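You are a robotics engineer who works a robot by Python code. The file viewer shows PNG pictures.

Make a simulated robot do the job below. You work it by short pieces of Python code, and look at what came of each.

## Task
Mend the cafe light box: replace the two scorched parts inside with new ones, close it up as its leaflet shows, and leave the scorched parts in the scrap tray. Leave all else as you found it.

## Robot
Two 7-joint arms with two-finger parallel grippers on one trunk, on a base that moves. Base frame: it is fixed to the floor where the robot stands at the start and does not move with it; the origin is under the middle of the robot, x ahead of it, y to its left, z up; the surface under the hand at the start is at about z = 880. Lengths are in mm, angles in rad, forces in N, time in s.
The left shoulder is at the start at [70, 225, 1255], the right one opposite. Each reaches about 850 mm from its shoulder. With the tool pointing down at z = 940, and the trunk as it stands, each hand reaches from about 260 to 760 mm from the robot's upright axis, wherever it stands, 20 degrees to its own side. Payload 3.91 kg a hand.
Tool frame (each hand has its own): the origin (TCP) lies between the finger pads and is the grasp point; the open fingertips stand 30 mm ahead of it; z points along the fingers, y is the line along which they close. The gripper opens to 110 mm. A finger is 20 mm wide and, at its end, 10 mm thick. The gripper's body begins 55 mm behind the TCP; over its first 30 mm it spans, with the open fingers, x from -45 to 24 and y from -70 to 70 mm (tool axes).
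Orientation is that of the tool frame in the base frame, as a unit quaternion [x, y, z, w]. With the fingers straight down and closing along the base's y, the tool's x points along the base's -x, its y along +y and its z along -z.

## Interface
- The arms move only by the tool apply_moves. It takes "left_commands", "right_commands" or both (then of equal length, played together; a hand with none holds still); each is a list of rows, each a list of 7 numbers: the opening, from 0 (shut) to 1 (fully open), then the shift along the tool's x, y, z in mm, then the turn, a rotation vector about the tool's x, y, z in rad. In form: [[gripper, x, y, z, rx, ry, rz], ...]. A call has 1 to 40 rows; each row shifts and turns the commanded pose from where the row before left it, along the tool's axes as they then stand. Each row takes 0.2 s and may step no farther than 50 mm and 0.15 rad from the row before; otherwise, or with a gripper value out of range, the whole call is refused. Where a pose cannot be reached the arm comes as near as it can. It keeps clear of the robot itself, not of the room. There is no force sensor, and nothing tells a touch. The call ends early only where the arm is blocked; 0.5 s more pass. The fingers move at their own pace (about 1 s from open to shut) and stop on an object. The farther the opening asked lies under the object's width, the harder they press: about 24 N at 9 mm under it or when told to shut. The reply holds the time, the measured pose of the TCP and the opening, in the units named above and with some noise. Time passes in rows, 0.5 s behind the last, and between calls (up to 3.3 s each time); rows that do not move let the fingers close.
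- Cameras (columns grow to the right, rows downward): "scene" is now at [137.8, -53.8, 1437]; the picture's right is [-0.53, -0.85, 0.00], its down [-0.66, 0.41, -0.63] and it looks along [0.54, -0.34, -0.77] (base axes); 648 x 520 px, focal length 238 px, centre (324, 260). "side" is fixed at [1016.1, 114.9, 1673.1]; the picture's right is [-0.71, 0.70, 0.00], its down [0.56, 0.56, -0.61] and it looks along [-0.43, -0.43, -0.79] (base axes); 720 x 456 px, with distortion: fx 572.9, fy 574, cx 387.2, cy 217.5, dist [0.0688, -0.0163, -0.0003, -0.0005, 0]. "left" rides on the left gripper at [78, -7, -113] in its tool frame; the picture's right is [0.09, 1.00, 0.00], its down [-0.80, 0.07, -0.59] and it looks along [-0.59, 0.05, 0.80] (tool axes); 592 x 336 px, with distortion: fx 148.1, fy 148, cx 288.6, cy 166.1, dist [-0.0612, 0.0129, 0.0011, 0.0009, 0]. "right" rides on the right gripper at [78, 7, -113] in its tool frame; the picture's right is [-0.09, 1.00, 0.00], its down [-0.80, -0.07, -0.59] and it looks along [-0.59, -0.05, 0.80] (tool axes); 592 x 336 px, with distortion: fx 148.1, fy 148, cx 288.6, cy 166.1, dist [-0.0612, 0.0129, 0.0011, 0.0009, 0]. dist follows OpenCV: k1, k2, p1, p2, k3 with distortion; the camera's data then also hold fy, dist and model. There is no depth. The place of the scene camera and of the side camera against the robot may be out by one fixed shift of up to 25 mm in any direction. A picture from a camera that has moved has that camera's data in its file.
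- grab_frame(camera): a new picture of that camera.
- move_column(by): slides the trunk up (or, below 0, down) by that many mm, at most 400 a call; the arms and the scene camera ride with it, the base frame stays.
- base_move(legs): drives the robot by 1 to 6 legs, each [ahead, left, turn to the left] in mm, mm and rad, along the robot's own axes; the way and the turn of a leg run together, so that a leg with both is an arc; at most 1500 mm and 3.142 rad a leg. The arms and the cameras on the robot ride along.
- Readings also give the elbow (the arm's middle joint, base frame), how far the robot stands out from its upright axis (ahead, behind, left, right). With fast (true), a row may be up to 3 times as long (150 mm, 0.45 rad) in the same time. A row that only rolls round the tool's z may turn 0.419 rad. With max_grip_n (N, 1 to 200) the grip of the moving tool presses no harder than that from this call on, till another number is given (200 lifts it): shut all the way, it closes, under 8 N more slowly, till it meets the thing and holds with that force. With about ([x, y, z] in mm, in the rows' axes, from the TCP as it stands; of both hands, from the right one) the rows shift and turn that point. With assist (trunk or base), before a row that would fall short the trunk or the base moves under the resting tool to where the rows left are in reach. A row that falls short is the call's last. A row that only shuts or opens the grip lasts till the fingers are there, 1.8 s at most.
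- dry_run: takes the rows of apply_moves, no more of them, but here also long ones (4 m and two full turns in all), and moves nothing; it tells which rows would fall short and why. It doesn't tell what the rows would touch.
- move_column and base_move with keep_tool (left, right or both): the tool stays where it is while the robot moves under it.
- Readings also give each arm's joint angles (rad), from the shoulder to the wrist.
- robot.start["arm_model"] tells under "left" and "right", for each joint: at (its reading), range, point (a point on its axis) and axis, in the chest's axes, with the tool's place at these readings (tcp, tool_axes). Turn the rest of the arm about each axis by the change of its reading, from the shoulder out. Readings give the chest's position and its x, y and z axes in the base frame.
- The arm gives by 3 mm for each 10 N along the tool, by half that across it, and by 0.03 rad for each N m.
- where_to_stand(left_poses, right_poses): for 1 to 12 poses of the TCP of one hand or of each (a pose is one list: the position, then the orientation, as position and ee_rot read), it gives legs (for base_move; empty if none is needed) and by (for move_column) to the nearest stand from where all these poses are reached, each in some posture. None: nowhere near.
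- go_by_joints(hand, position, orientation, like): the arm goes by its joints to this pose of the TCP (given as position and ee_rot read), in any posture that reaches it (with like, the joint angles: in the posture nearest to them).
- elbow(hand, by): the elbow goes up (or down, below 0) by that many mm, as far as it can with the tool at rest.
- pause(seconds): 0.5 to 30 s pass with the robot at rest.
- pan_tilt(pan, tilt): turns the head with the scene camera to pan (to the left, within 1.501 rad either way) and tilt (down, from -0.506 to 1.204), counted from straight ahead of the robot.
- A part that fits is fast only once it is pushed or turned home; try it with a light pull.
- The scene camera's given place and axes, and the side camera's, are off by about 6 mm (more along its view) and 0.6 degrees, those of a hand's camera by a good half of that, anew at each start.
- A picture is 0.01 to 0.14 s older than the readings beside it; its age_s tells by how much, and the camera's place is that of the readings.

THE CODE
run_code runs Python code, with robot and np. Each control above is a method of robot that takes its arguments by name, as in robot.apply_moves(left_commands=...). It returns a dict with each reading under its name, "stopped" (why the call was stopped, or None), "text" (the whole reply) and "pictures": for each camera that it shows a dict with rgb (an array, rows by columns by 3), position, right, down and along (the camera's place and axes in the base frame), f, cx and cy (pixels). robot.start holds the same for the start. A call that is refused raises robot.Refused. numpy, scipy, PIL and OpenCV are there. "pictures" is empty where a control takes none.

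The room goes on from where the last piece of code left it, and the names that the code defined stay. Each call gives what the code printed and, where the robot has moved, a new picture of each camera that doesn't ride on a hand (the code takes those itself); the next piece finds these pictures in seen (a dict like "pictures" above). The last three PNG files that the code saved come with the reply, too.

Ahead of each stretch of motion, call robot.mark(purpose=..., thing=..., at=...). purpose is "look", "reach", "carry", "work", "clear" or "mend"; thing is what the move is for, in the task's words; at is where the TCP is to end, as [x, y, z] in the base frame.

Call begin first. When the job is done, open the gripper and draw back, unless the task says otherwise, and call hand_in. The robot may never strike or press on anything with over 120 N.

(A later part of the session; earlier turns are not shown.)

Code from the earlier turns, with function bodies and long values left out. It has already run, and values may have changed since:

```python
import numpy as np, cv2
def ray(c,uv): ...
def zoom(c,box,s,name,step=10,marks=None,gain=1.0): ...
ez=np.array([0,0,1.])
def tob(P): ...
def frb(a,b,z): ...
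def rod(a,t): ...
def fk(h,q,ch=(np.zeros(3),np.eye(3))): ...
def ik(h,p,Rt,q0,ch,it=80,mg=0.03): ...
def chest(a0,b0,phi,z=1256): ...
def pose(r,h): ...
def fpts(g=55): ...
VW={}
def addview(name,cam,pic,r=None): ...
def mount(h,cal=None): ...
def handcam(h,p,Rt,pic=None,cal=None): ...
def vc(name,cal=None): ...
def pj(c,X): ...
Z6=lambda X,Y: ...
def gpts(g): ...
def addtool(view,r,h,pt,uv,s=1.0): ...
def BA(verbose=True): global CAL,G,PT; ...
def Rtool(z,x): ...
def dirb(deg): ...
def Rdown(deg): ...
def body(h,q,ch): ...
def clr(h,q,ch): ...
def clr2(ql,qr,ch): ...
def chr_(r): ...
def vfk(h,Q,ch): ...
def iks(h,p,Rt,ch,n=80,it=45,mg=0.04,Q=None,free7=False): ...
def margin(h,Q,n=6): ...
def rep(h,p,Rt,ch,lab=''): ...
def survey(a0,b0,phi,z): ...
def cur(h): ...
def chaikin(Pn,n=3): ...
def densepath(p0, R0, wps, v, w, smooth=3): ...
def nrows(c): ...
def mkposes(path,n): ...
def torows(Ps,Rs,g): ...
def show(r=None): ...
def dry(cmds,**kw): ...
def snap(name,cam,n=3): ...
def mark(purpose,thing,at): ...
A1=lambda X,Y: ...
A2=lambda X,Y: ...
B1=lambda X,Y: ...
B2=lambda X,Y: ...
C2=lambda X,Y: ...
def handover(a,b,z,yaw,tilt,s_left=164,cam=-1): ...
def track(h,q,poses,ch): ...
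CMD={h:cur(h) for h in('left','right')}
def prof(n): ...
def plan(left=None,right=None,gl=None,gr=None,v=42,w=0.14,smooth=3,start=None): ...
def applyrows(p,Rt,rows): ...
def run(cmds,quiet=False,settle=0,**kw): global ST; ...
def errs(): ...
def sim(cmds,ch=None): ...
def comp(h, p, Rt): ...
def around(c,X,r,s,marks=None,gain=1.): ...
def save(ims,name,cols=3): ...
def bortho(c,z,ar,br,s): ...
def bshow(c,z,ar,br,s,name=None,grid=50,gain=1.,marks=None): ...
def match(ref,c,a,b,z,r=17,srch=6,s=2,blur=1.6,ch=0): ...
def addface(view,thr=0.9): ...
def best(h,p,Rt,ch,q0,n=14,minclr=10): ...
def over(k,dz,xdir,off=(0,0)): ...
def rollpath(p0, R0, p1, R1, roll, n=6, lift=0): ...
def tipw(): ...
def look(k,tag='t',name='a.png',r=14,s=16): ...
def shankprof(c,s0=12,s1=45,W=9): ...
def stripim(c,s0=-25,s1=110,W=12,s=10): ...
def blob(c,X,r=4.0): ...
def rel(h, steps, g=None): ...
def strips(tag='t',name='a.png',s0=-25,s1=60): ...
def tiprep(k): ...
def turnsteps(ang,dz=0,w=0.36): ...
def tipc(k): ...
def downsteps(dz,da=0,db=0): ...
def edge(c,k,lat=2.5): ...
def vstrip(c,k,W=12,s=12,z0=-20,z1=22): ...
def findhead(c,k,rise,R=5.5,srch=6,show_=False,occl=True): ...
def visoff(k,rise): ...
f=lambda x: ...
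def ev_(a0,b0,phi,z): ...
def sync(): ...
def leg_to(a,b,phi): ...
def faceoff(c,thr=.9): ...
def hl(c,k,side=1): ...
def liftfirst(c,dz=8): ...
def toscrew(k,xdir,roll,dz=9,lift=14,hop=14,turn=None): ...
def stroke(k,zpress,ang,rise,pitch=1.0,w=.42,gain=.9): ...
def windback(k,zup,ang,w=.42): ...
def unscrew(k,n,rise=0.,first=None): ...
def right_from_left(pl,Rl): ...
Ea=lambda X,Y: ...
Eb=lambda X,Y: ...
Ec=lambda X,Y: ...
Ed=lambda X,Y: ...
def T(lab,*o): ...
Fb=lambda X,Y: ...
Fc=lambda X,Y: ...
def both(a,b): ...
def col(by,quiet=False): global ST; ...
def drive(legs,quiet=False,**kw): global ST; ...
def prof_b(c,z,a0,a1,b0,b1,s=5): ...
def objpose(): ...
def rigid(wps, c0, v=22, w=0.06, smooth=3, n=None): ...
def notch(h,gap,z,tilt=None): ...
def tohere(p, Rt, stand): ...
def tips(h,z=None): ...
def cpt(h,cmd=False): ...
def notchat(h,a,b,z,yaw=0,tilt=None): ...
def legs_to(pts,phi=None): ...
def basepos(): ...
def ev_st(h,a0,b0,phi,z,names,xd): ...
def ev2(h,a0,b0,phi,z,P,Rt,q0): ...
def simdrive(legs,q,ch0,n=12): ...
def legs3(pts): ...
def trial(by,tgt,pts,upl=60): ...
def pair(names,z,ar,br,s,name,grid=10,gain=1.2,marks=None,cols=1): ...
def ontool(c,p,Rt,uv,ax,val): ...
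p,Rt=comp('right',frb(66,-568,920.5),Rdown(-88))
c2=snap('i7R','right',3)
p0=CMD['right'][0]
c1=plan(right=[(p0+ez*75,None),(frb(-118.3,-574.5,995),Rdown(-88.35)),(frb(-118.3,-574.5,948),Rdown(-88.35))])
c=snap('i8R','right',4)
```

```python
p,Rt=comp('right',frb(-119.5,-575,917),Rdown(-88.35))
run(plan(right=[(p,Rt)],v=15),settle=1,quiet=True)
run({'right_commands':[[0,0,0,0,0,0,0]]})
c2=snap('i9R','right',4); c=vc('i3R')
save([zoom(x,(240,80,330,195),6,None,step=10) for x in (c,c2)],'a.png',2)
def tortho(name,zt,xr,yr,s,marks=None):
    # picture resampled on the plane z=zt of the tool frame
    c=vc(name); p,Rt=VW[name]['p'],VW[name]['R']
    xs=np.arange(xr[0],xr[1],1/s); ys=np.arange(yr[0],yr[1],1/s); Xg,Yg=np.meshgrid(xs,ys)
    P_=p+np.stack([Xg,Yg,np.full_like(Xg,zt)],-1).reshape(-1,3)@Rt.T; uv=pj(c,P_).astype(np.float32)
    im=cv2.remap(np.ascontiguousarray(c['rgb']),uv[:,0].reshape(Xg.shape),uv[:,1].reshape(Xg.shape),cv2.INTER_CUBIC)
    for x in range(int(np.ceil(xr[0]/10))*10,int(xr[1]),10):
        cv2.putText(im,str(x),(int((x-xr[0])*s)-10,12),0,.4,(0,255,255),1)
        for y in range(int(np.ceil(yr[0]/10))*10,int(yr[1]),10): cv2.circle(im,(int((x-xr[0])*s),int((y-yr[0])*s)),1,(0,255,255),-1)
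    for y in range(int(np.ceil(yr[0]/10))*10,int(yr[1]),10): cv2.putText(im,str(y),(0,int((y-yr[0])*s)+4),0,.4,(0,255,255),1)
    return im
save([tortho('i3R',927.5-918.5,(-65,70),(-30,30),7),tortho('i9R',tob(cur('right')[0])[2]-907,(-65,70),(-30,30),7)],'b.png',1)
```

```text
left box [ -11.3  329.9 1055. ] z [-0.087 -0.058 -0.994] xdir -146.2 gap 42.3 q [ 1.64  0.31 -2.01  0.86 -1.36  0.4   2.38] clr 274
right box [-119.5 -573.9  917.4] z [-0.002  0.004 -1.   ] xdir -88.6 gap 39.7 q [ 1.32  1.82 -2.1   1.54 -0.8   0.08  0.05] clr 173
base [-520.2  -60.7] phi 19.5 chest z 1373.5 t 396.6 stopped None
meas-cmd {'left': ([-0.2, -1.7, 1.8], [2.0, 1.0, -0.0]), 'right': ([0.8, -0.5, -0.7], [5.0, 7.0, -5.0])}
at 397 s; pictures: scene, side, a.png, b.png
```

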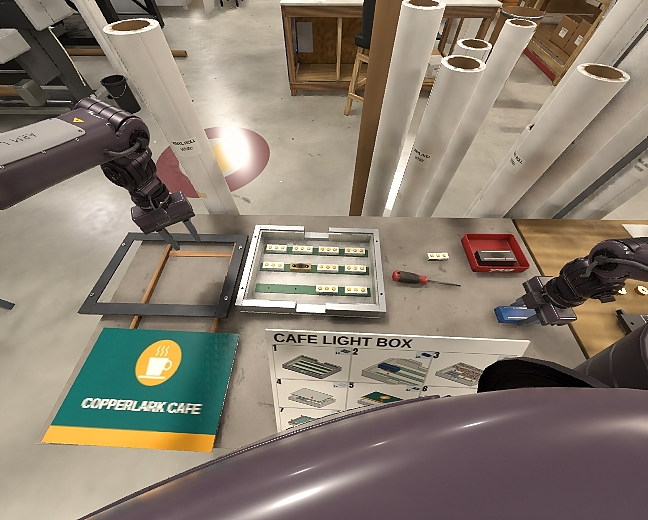

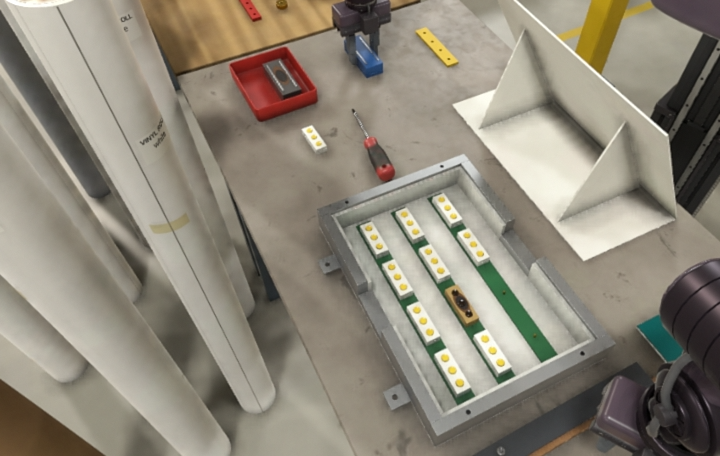

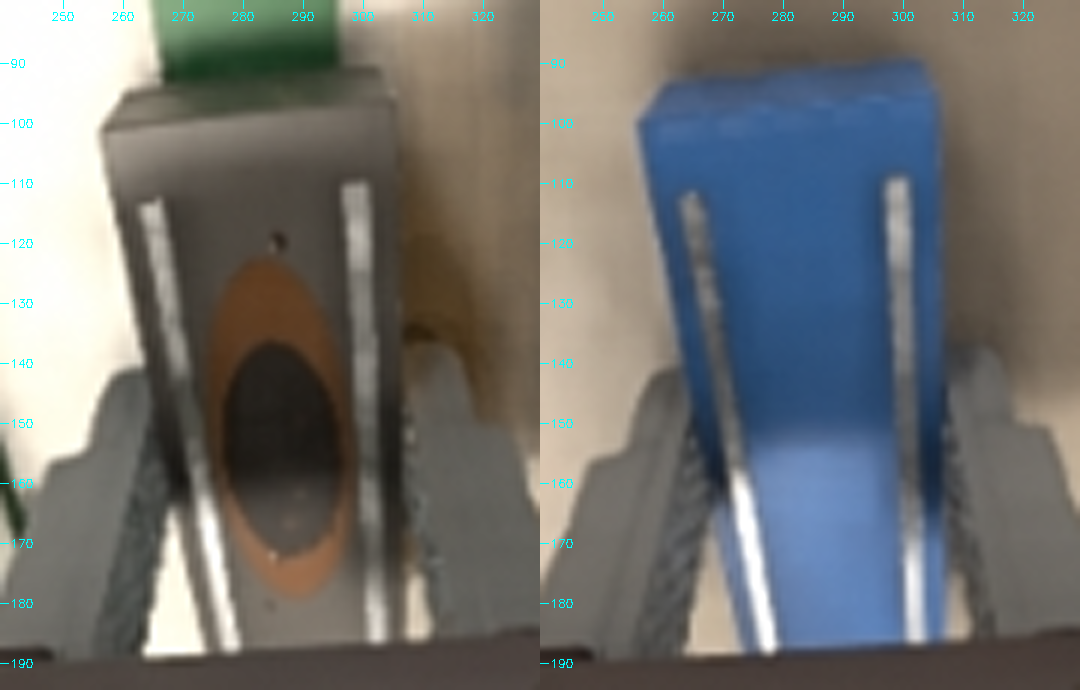

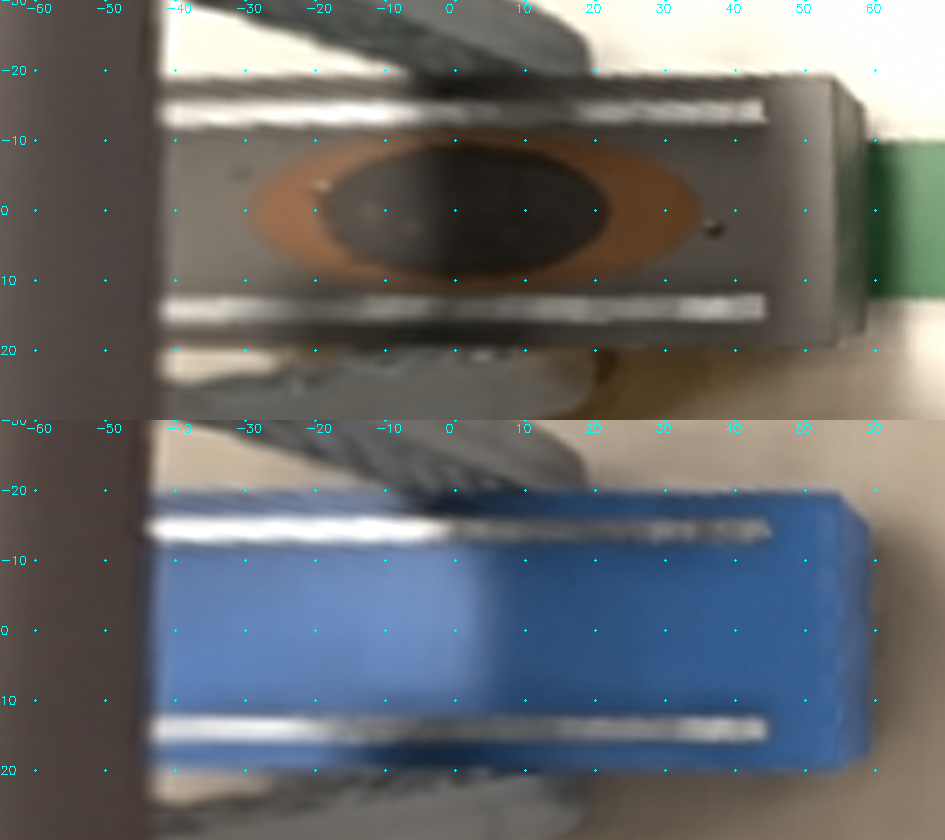

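```python
p0=CMD['right'][0]
c1=plan(right=[(p0+ez*90,None),(frb(-60,-330,1030),Rdown(-90)),(frb(-68,91,1020),Rdown(-90)),(frb(-68,91,944),Rdown(-90))])
sim(c1)
if dry(c1):
    mark('carry','new driver',frb(-68,91,927.5))
    run(c1,settle=1)
    c=snap('j0R','right',4); cd=snap('j0D','side',5)
    pair(['i3R','j0R'],905,(-130,90),(-70,150),2.6,'a.png',grid=20,cols=2)
    z_=tob(cur('right')[0])[2]-9.5
    save([bshow(vc('i3D'),918.5,(-100,-36),(20,160),7,None,grid=10,gain=1.2),bshow(cd,z_,(-100,-36),(20,160),7,None,grid=10,gain=1.2)],'b.png',1)
```

```text
sim clearance {'left': 275, 'right': 113, 'both': 121, 'err': 0} [ 1.63  0.28 -2.03  0.8  -1.36  0.42  2.35] [ 1.32  0.15 -1.78  1.26 -1.26 -0.16  1.45]
22 rows: every row is in reach
left box [ -11.3  331.1 1054.3] z [-0.086 -0.06  -0.994] xdir -146.3 gap 42.3 q [ 1.63  0.31 -2.02  0.87 -1.35  0.39  2.39] clr 276
right box [-66.1  91.3 944.1] z [-0.004  0.001 -1.   ] xdir -89.8 gap 39.7 q [ 1.39  0.14 -1.9   1.3  -1.18 -0.08  1.52] clr 142
base [-520.2  -60.7] phi 19.5 chest z 1379.5 t 402.1 stopped None
meas-cmd {'left': ([-0.1, -0.6, 1.1], [-0.0, -0.0, -2.0]), 'right': ([1.9, 0.3, 0.1], [1.0, 4.0, 3.0])}
at 402 s; pictures: scene, side, a.png, b.png
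```

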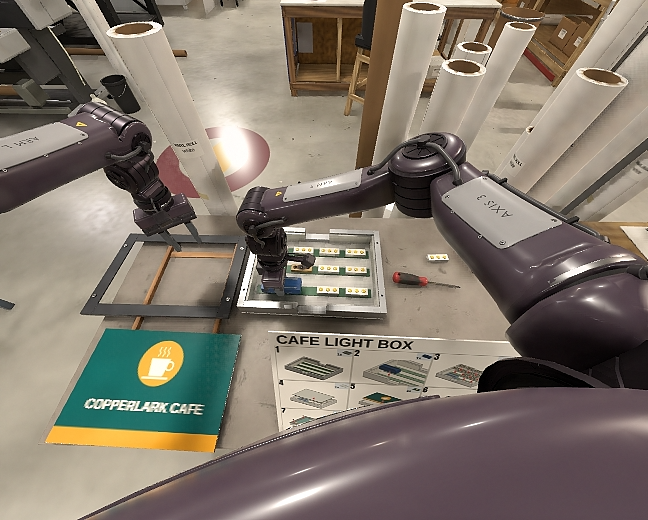

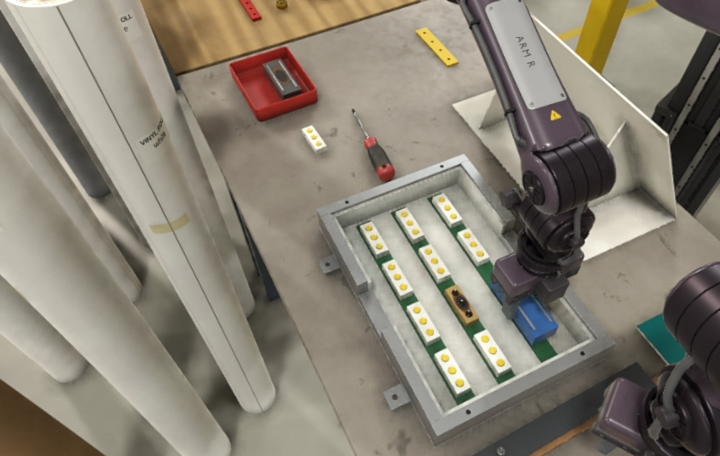

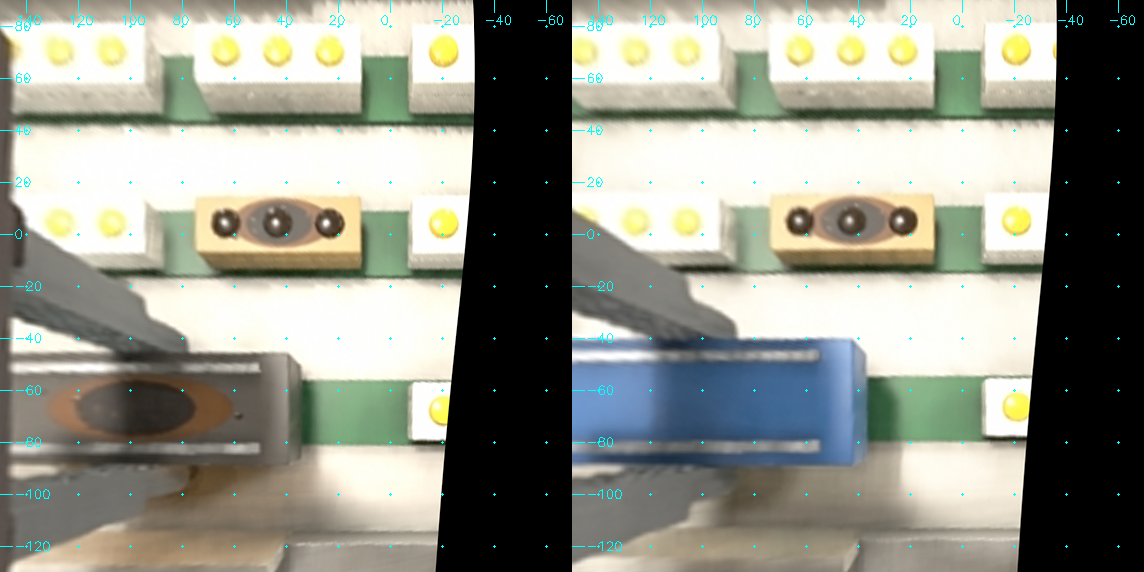

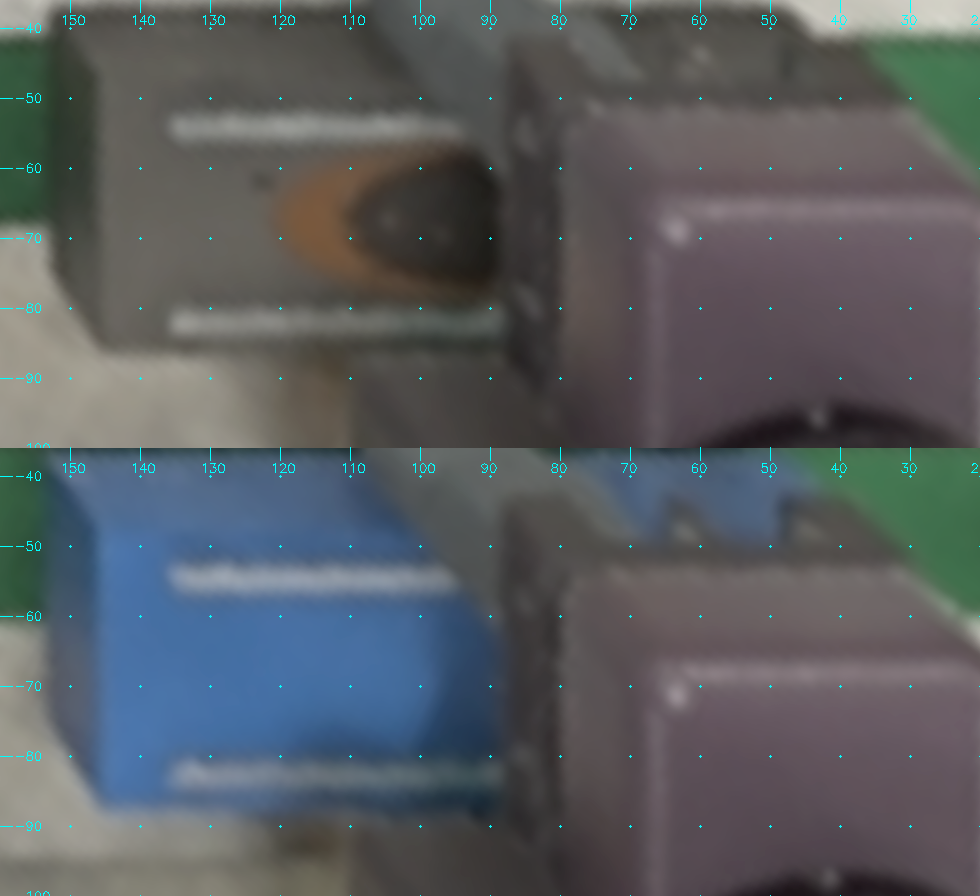

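```python
mark('work','new driver',frb(-68,91,927.5))
run(rel('right',[(0,0,-4,0),(0,0,-4,0),(0,0,-3,0),(0,0,-3,0),(0,0,-2.5,0),(0,0,-2,0),(0,0,-2,0),(0,0,-2,0),(0,0,0,0)]))
c=snap('j1R','right',4); cd=snap('j1D','side',5)
save([zoom(vc(x),(180,50,400,200),3,None,step=20) for x in ('i3R','j1R')],'a.png',2)
save([bshow(vc(x),918.5,(-100,-36),(20,160),7,None,grid=10,gain=1.2) for x in ('i3D','j1D')],'b.png',1)
```

```text
left box [ -12.5  331.  1054.8] z [-0.086 -0.06  -0.994] xdir -146.3 gap 42.3 q [ 1.63  0.31 -2.02  0.86 -1.35  0.39  2.39] clr 275
right box [-67.9  91.1 926.7] z [-0.001  0.006 -1.   ] xdir -90.0 gap 39.7 q [ 1.35  0.12 -1.92  1.25 -1.15 -0.1   1.49] clr 140
base [-520.2  -60.7] phi 19.5 chest z 1380.4 t 404.0 stopped None
meas-cmd {'left': ([-1.4, -0.7, 1.6], [-0.0, -0.0, -2.0]), 'right': ([0.1, 0.1, 5.2], [6.0, 1.0, 0.0])}
at 404 s; pictures: scene, side, a.png, b.png
```

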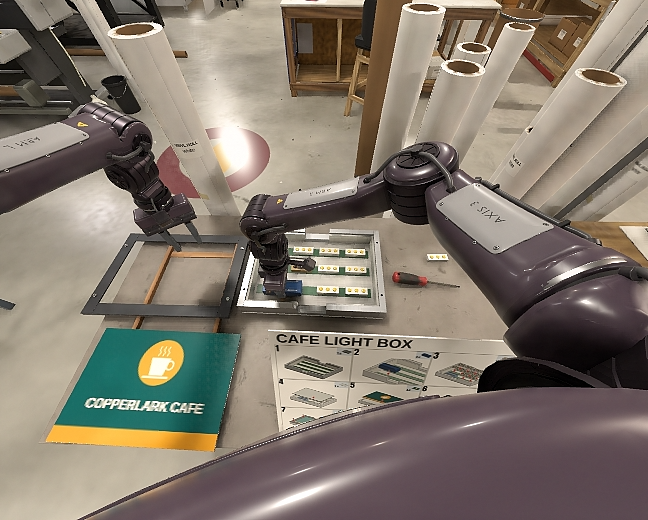

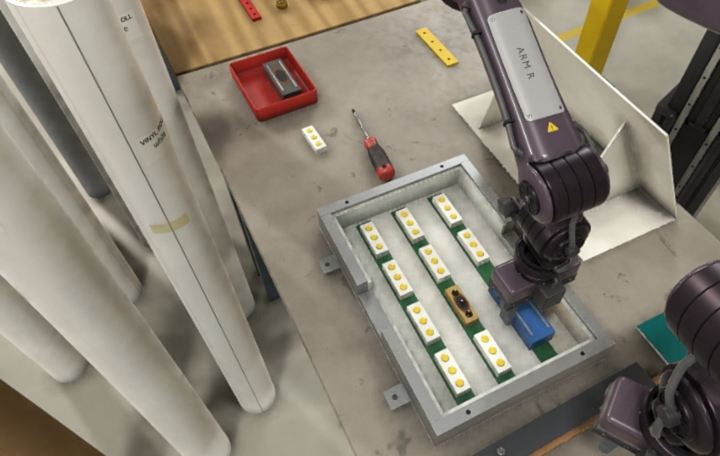

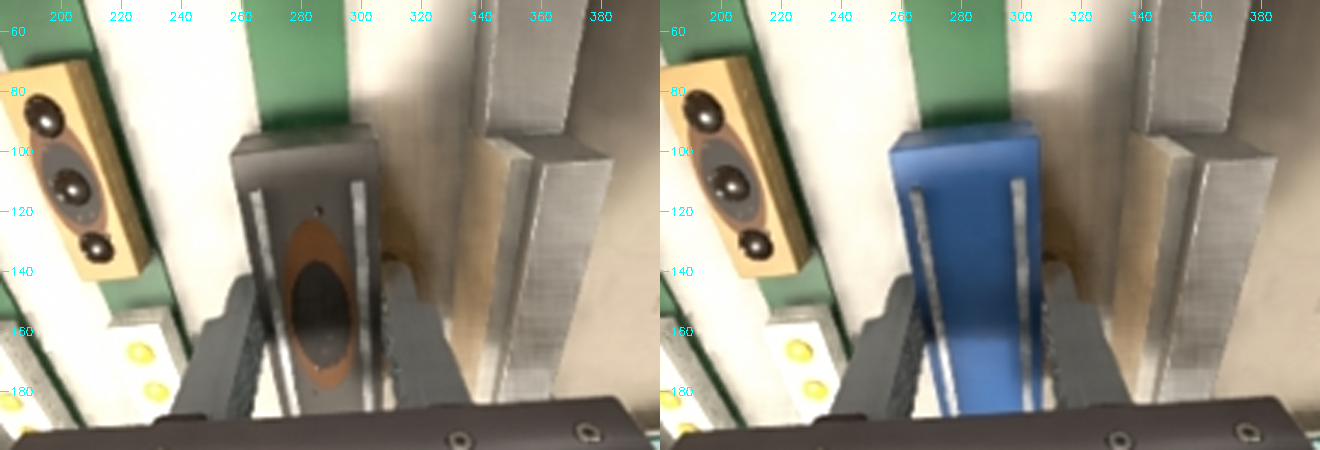

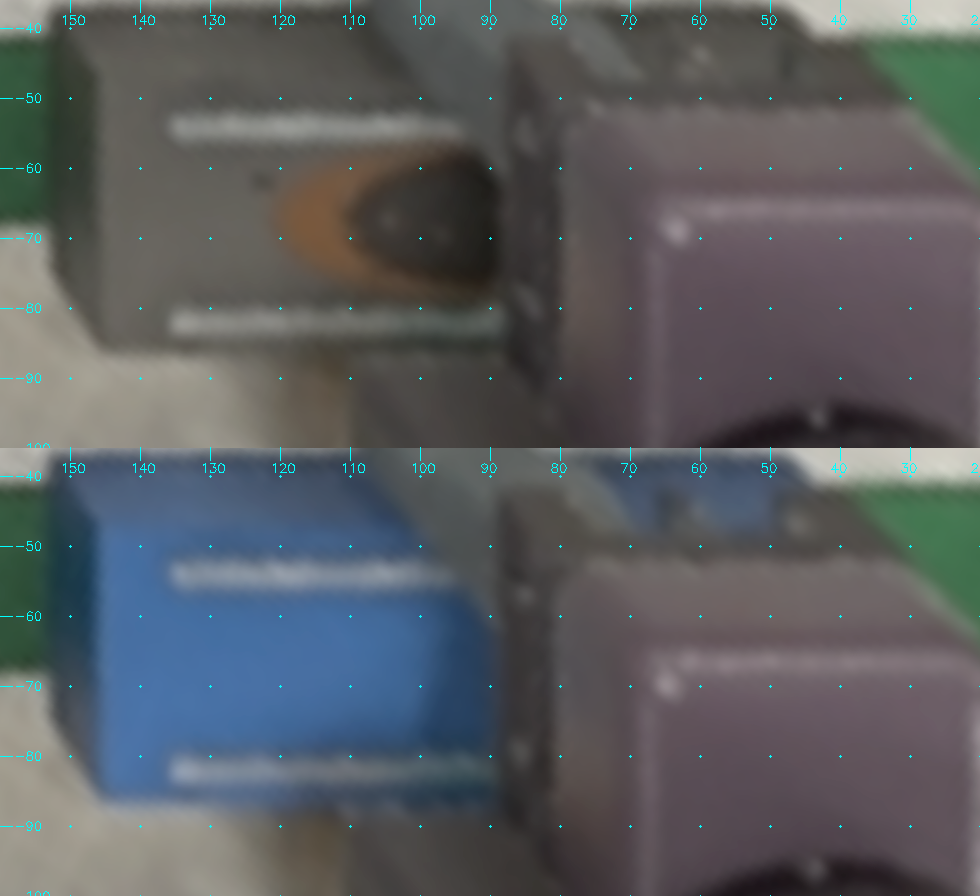

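```python
def oshift(n1,n2,z,ar,br,s=6):
    A=cv2.cvtColor(bortho(vc(n1),z,ar,br,s),cv2.COLOR_RGB2GRAY).astype(np.float32); B=cv2.cvtColor(bortho(vc(n2),z,ar,br,s),cv2.COLOR_RGB2GRAY).astype(np.float32)
    W=np.eye(2,3,dtype=np.float32); cc,W=cv2.findTransformECC(A,B,W,cv2.MOTION_TRANSLATION,(3,200,1e-6),None,5)
    return np.array([-W[1,2]/s,-W[0,2]/s]).round(2),round(cc,3)
run(rel('right',[(0,0,3.4,0),(0,0,3.4,0),(0,0,0,0),(0,0,0,0)]))
snap('j2R','right',4); snap('j2D','side',6)
print('driver',oshift('j1D','j2D',918.5,(-92,-45),(118,156)),'ref',oshift('j1D','j2D',905,(-15,25),(90,165)),'hand',oshift('j1D','j2D',990,(-20,20),(40,100)))
```

```text
left box [ -11.4  331.7 1053.8] z [-0.088 -0.061 -0.994] xdir -146.2 gap 42.3 q [ 1.63  0.31 -2.01  0.87 -1.35  0.39  2.39] clr 276
right box [-67.9  91.1 926.7] z [-0.001  0.006 -1.   ] xdir -90.0 gap 39.7 q [ 1.35  0.13 -1.92  1.27 -1.15 -0.1   1.49] clr 140
base [-520.1  -60.7] phi 19.5 chest z 1380.1 t 404.9 stopped None
meas-cmd {'left': ([-0.3, 0.0, 0.6], [-1.0, 2.0, -0.0]), 'right': ([0.1, 0.1, -1.6], [6.0, 1.0, 0.0])}
driver (array([0.02, 0.02], dtype=float32), 0.998) ref (array([0.  , 0.01], dtype=float32), 1.0) hand (array([-0.  ,  0.03], dtype=float32), 1.0)
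at 405 s; pictures: scene, side
```

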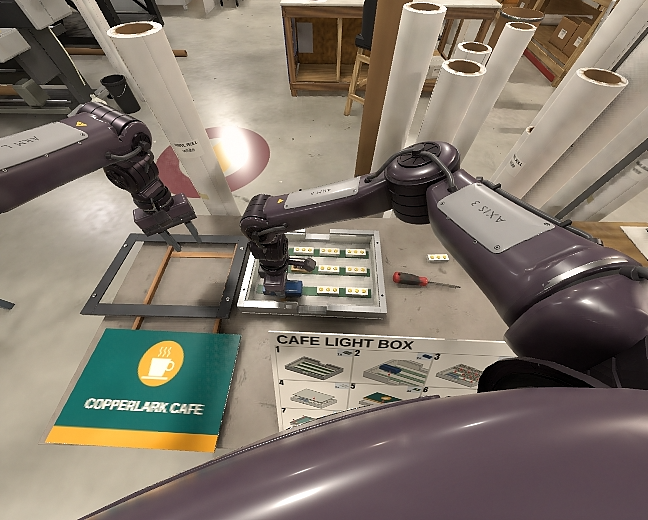

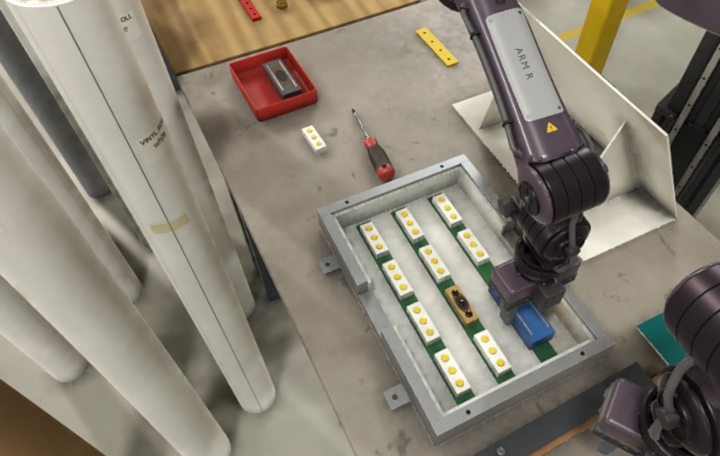

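```python
run(rel('right',[(0,0,1.3,0),(0,0,0,0)]))
snap('j3R','right',4); snap('j3D','side',6)
print('driver',oshift('j1D','j3D',918.5,(-92,-45),(118,156)),'ref',oshift('j1D','j3D',905,(-15,25),(90,165)),'hand',oshift('j1D','j3D',990,(-20,20),(40,100)))
```

```text
left box [ -11.4  331.3 1054.1] z [-0.086 -0.06  -0.994] xdir -146.3 gap 42.3 q [ 1.63  0.31 -2.01  0.87 -1.35  0.39  2.39] clr 275
right box [-66.6  91.8 930.8] z [-0.005  0.004 -1.   ] xdir -90.0 gap 39.7 q [ 1.36  0.13 -1.91  1.27 -1.16 -0.1   1.49] clr 141
base [-520.1  -60.7] phi 19.5 chest z 1380.4 t 405.6 stopped None
meas-cmd {'left': ([-0.3, -0.4, 0.9], [-0.0, -0.0, -2.0]), 'right': ([1.4, 0.8, 1.2], [4.0, 5.0, 0.0])}
driver (array([-1.15, -1.39], dtype=float32), 0.979) ref (array([0., 0.], dtype=float32), 1.0) hand (array([-0.23, -0.55], dtype=float32), 0.995)
at 406 s; pictures: scene, side
```

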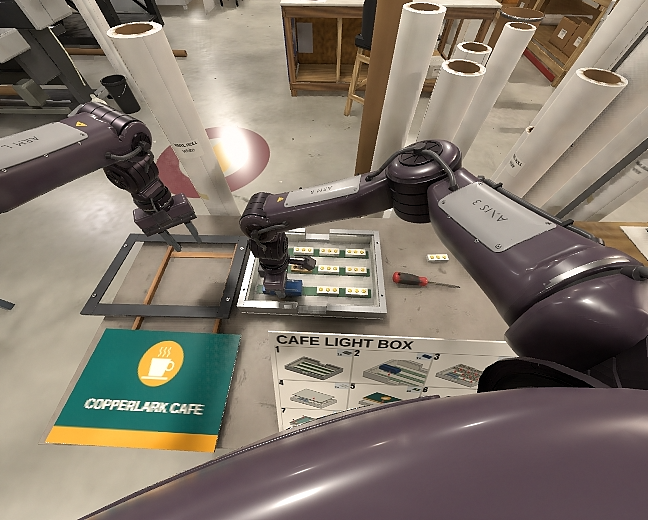

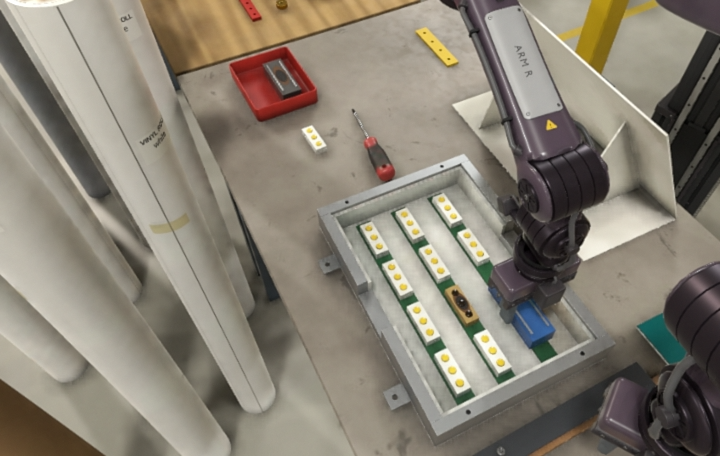

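```python
mark('work','new driver',frb(-68,91,927))
run(rel('right',[(0,0,-3,0),(0,0,-2.5,0),(0,0,-2,0),(0,0,-1.6,0),(0,0,0,0)]))
snap('j4D','side',6)
print('driver',oshift('j1D','j4D',918.5,(-92,-45),(118,156)))
run(rel('right',[(0,0,3.6,0),(0,0,3.2,0),(0,0,0,0)]))
snap('j5D','side',6)
print('driver',oshift('j1D','j5D',918.5,(-92,-45),(118,156)),'vs old',oshift('i3D','j5D',918.5,(-60,-48),(118,140)))
```

```text
left box [ -11.4  330.6 1054.8] z [-0.086 -0.06  -0.994] xdir -146.3 gap 42.3 q [ 1.63  0.3  -2.02  0.86 -1.35  0.39  2.39] clr 275
right box [-68.2  90.9 925.7] z [ 0.001  0.002 -1.   ] xdir -90.0 gap 39.7 q [ 1.35  0.13 -1.91  1.26 -1.15 -0.1   1.48] clr 140
base [-520.2  -60.8] phi 19.5 chest z 1381.4 t 406.7 stopped None
meas-cmd {'left': ([-0.3, -1.0, 1.6], [-0.0, -0.0, -2.0]), 'right': ([-0.2, -0.1, 5.2], [2.0, -1.0, 0.0])}
driver (array([ 0.54, -0.3 ], dtype=float32), 0.99)
left box [  -9.6  333.5 1054.3] z [-0.088 -0.061 -0.994] xdir -146.2 gap 42.3 q [ 1.63  0.31 -2.02  0.87 -1.35  0.39  2.39] clr 277
right box [-68.   90.9 925.8] z [-0.006  0.002 -1.   ] xdir -90.0 gap 39.7 q [ 1.35  0.13 -1.91  1.26 -1.15 -0.1   1.49] clr 140
base [-520.2  -60.7] phi 19.5 chest z 1380.3 t 407.4 stopped None
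meas-cmd {'left': ([1.5, 1.9, 1.1], [-1.0, 2.0, -0.0]), 'right': ([-0.0, -0.1, -1.5], [2.0, 6.0, 0.0])}
driver (array([ 0.54, -0.2 ], dtype=float32), 0.989) vs old (array([ 0.62, -0.19], dtype=float32), 0.983)
at 407 s; pictures: scene, side
```

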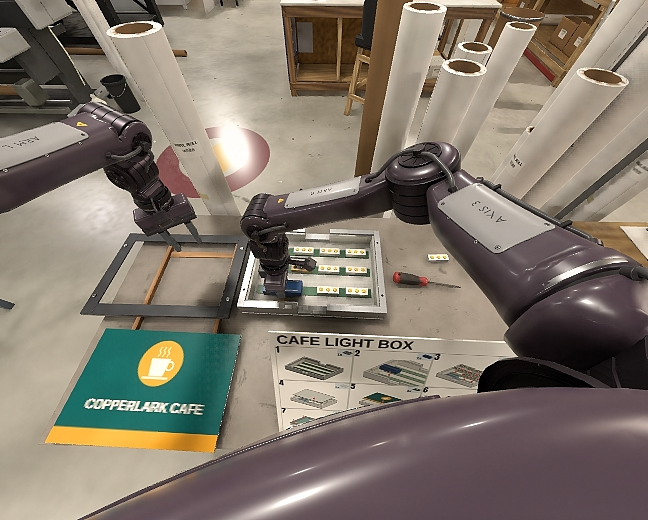

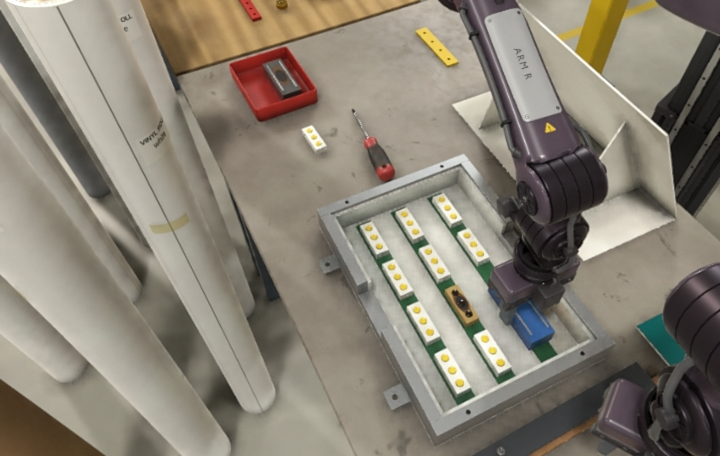

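```python
mark('clear','new driver',frb(-68,91,965))
run({'right_commands':[[0.44,0,0,0,0,0,0]]})
snap('j6D','side',5); print('driver',oshift('j1D','j6D',918.5,(-92,-45),(118,156)))
mark('reach','scorched LED module',frb(3.9,43,925))
p0=CMD['right'][0]
c1=plan(right=[(p0+ez*50,None),(frb(3.5,43,977),Rdown(-90)),(frb(3.5,43,948),Rdown(-90))],v=35)
for i,r_ in enumerate(c1['right_commands']): r_[0]=0.44 if i<4 else 0.31
run(c1,settle=1)
c=snap('j7R','right',4); cd=snap('j7D','side',5)
pair(['j7R','i1R','i1D'],905,(-20,30),(-25,105),7,'a.png')
save([bshow(vc(x),918.5,(-100,-36),(20,160),7,None,grid=10,gain=1.2) for x in ('i1D','j7D')],'b.png',1)
```

```text
left box [  -9.8  333.  1054.7] z [-0.086 -0.06  -0.994] xdir -146.3 gap 42.3 q [ 1.63  0.31 -2.02  0.87 -1.35  0.39  2.39] clr 276
right box [-66.8  89.5 925.8] z [-0.006  0.002 -1.   ] xdir -90.0 gap 48.9 q [ 1.35  0.13 -1.91  1.26 -1.15 -0.1   1.49] clr 140
base [-520.1  -60.7] phi 19.5 chest z 1380.5 t 408.4 stopped None
meas-cmd {'left': ([1.4, 1.3, 1.5], [-0.0, -0.0, -2.0]), 'right': ([1.2, -1.5, -1.5], [2.0, 6.0, 0.0])}
driver (array([ 0.53, -0.28], dtype=float32), 0.989)
left box [ -11.5  331.5 1055.6] z [-0.086 -0.06  -0.994] xdir -146.3 gap 42.3 q [ 1.62  0.31 -2.02  0.87 -1.34  0.39  2.39] clr 276
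right box [  5.1  42.4 946.1] z [-0.005  0.004 -1.   ] xdir -90.0 gap 33.8 q [ 1.4   0.26 -1.91  1.2  -1.15 -0.02  1.31] clr 157
base [-520.1  -60.7] phi 19.5 chest z 1387.1 t 410.1 stopped None
meas-cmd {'left': ([-0.3, -0.2, 2.4], [-0.0, -0.0, -2.0]), 'right': ([1.6, -0.6, -1.9], [4.0, 5.0, 0.0])}
at 410 s; pictures: scene, side, a.png, b.png
```

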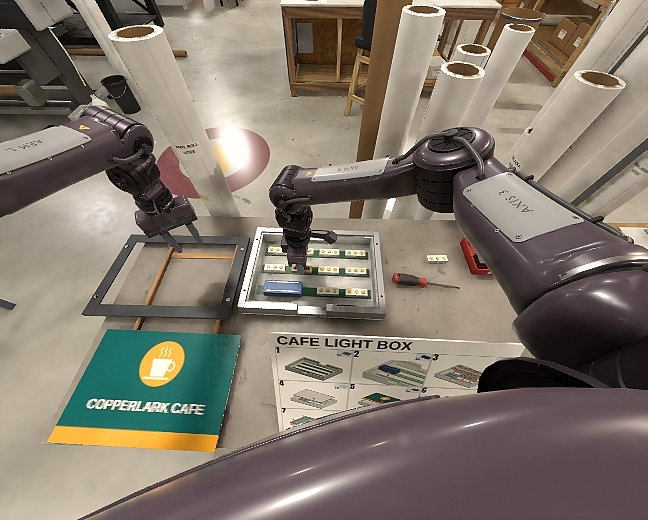

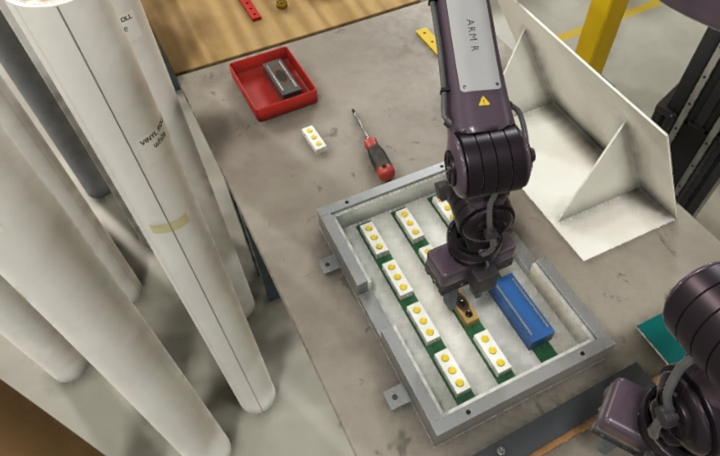

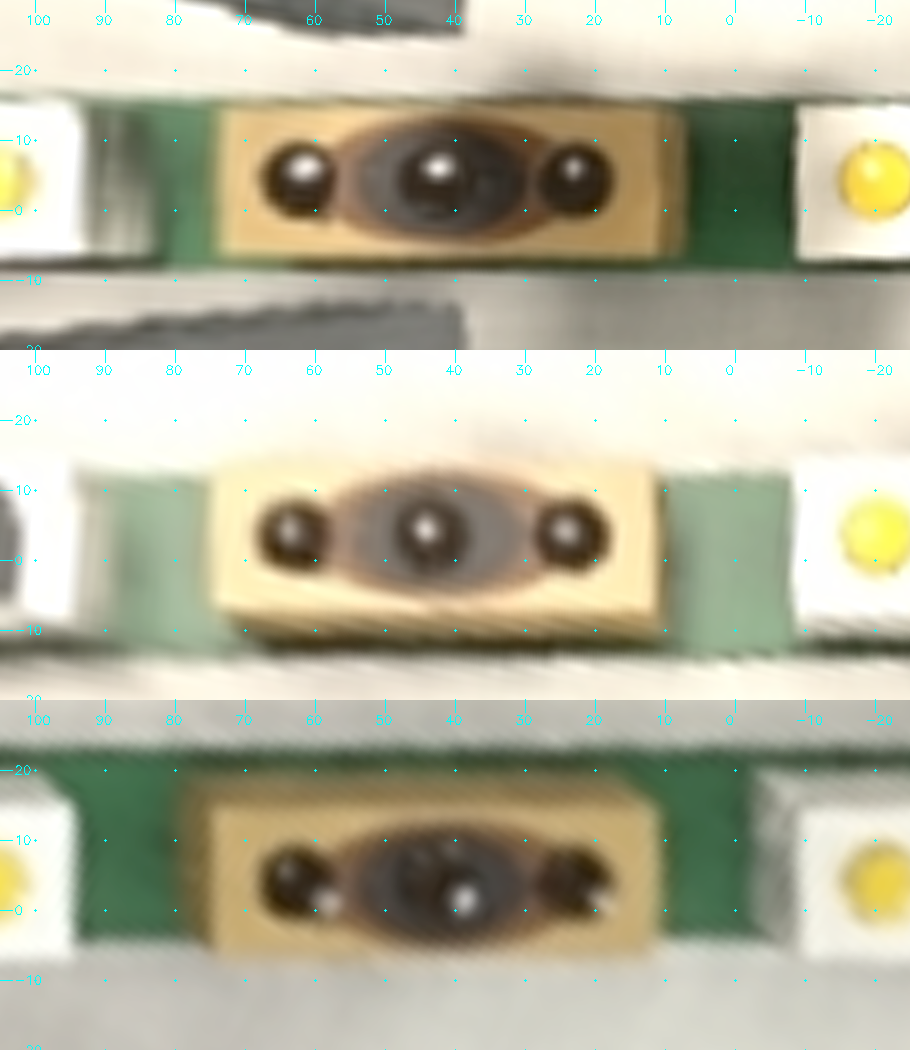

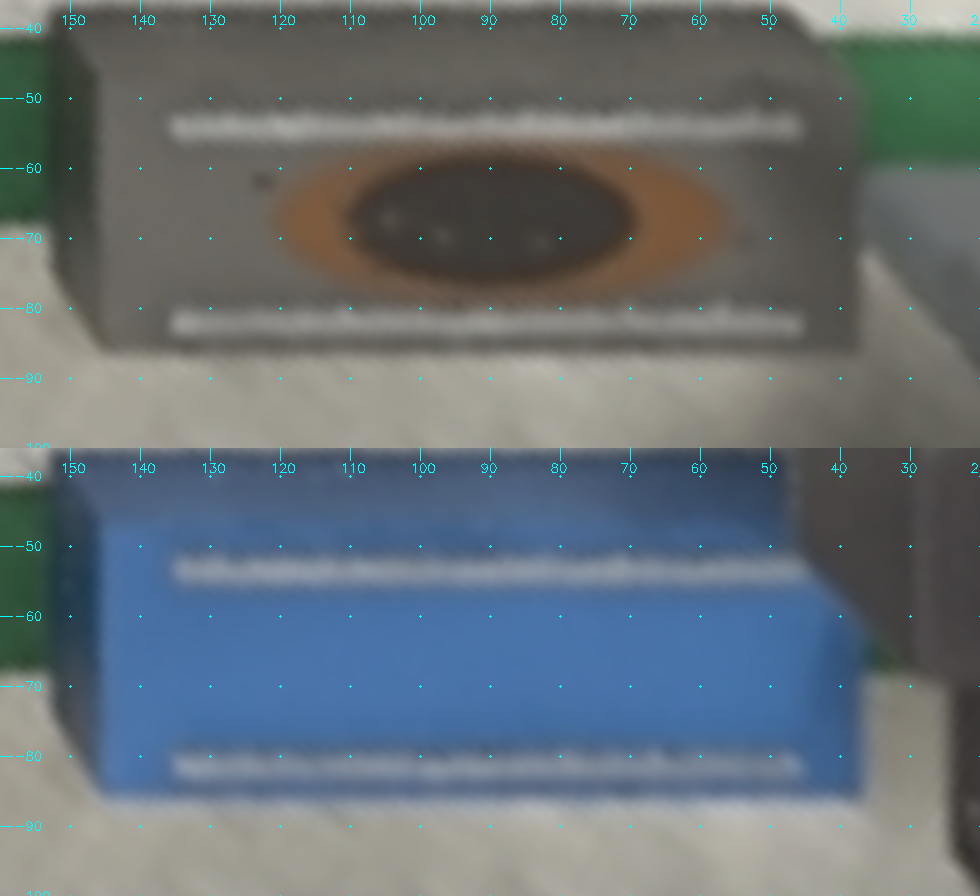

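```python
mark('mend','new driver',frb(-67.5,90.5,927.5))
p0=CMD['right'][0]
c1=plan(right=[(p0+ez*22,None),(frb(-68,91,972),Rdown(-90)),(frb(-68,91,955),Rdown(-90))],gr=0.44,v=35)
run(c1,quiet=True)
c=snap('j8R','right',4); show(); errs()
pair(['i2R','j8R'],918.5,(-100,-36),(20,160),7,'a.png')
```

```text
left box [ -11.3  331.5 1055.5] z [-0.086 -0.06  -0.994] xdir -146.3 gap 42.3 q [ 1.64  0.31 -2.01  0.87 -1.35  0.39  2.39] clr 276
right box [-66.3  91.9 953.4] z [-0.004  0.001 -1.   ] xdir -90.0 gap 48.8 q [ 1.38  0.16 -1.84  1.32 -1.23 -0.11  1.51] clr 143
base [-520.1  -60.7] phi 19.5 chest z 1378.4 t 411.7 stopped None
meas-cmd {'left': ([-0.2, -0.2, 2.3], [-0.0, -0.0, -2.0]), 'right': ([1.7, 0.9, -1.6], [1.0, 4.0, 0.0])}
at 412 s; pictures: scene, side, a.png
```

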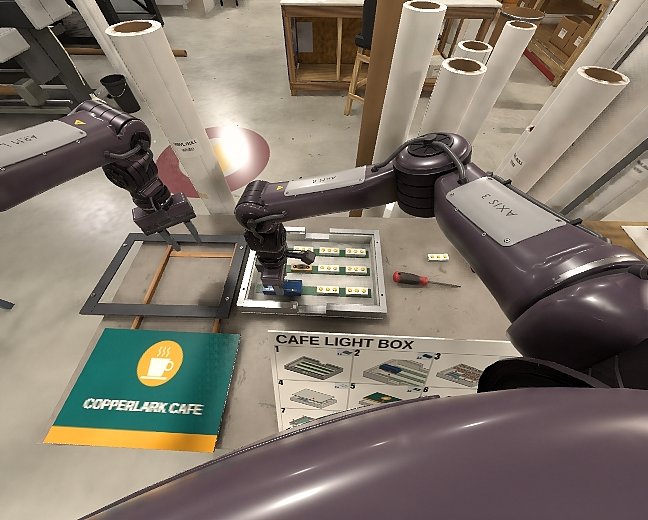

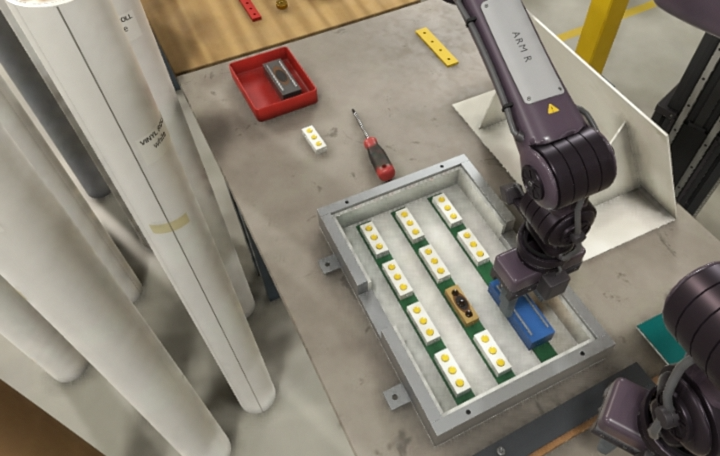

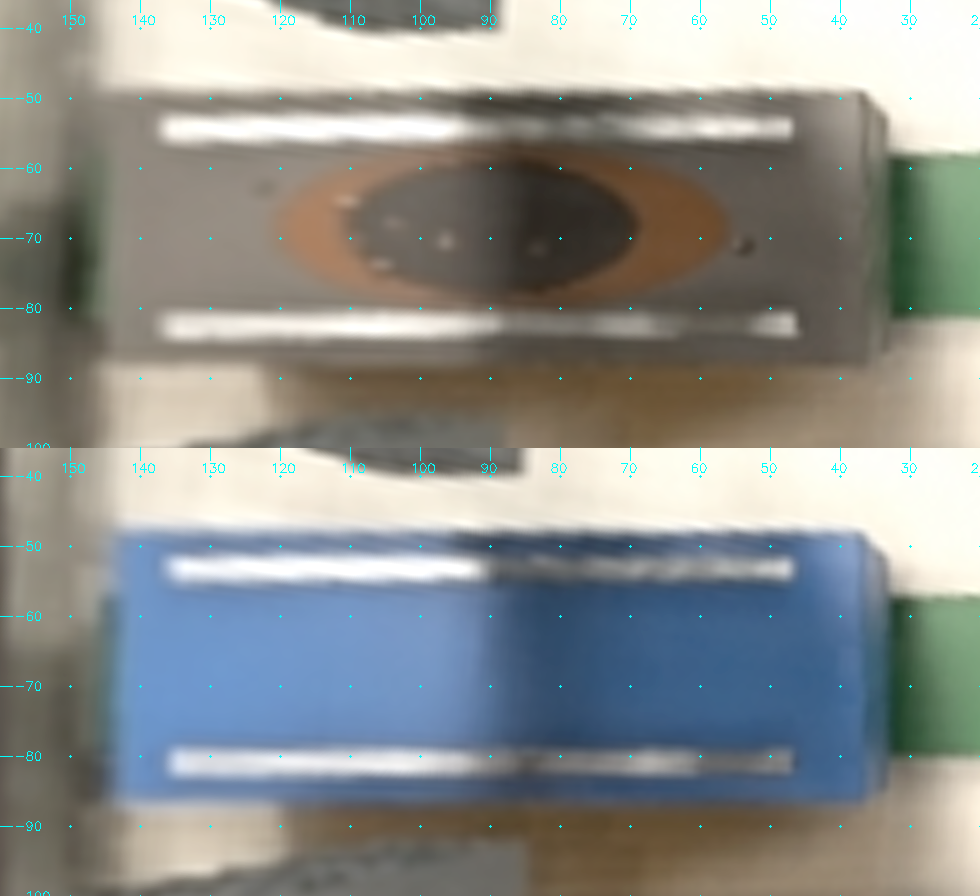

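```python
p,Rt=comp('right',frb(-67.2,90.8,927),Rdown(-90))
run(plan(right=[(p,Rt)],v=15,gr=0.40),settle=1,quiet=True)
mark('work','new driver',frb(-67.2,90.8,935))
run({'right_commands':[[0,0,0,0,0,0,0]]},max_grip_n=2)
snap('j9D','side',5); snap('j9R','right',4); print('driver',oshift('j1D','j9D',918.5,(-92,-45),(118,156)))
```

```text
left box [ -10.8  330.  1055.8] z [-0.086 -0.06  -0.994] xdir -146.2 gap 42.3 q [ 1.64  0.31 -2.01  0.87 -1.35  0.39  2.39] clr 276
right box [-68.   90.9 929.1] z [ 0.  0. -1.] xdir -90.0 gap 39.7 q [ 1.34  0.14 -1.87  1.27 -1.19 -0.13  1.48] clr 136
base [-520.1  -60.7] phi 19.5 chest z 1378.2 t 414.6 stopped None
meas-cmd {'left': ([0.3, -1.7, 2.6], [0.0, 0.0, 0.0]), 'right': ([0.9, 0.9, 0.5], [1.0, 4.0, 1.0])}
driver (array([-0.  , -0.04], dtype=float32), 0.996)
at 415 s; pictures: scene, side
```

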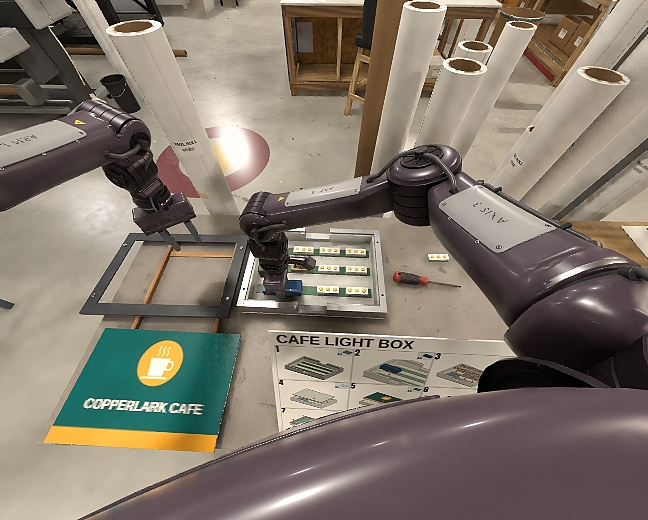

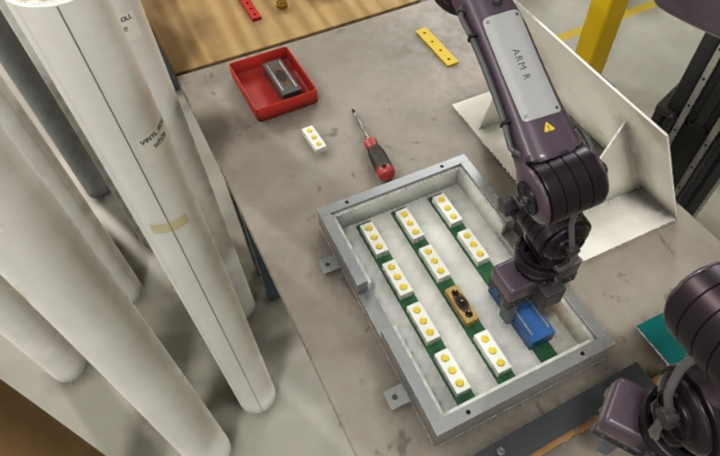

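```python
run(rel('right',[(0,0,2,0)]*4+[(0,0,0,0)]))
snap('k0D','side',5); snap('k0R','right',4); print('driver',oshift('j1D','k0D',918.5,(-92,-45),(118,156)))
save([zoom(vc(x),(180,50,400,200),3,None,step=20) for x in ('j9R','k0R')],'a.png',2)
```

```text
left box [ -11.9  330.3 1054.9] z [-0.086 -0.06  -0.994] xdir -146.3 gap 42.3 q [ 1.64  0.31 -2.01  0.88 -1.35  0.39  2.39] clr 275
right box [-68.2  89.5 936.6] z [-0.001 -0.002 -1.   ] xdir -90.0 gap 39.7 q [ 1.37  0.14 -1.88  1.3  -1.19 -0.1   1.51] clr 139
base [-520.2  -60.8] phi 19.5 chest z 1375.7 t 415.7 stopped None
meas-cmd {'left': ([-0.8, -1.4, 1.7], [-0.0, -0.0, -2.0]), 'right': ([0.7, -0.4, 0.0], [-1.0, 6.0, 1.0])}
driver (array([-2.29, -1.85], dtype=float32), 0.955)
at 416 s; pictures: scene, side, a.png
```

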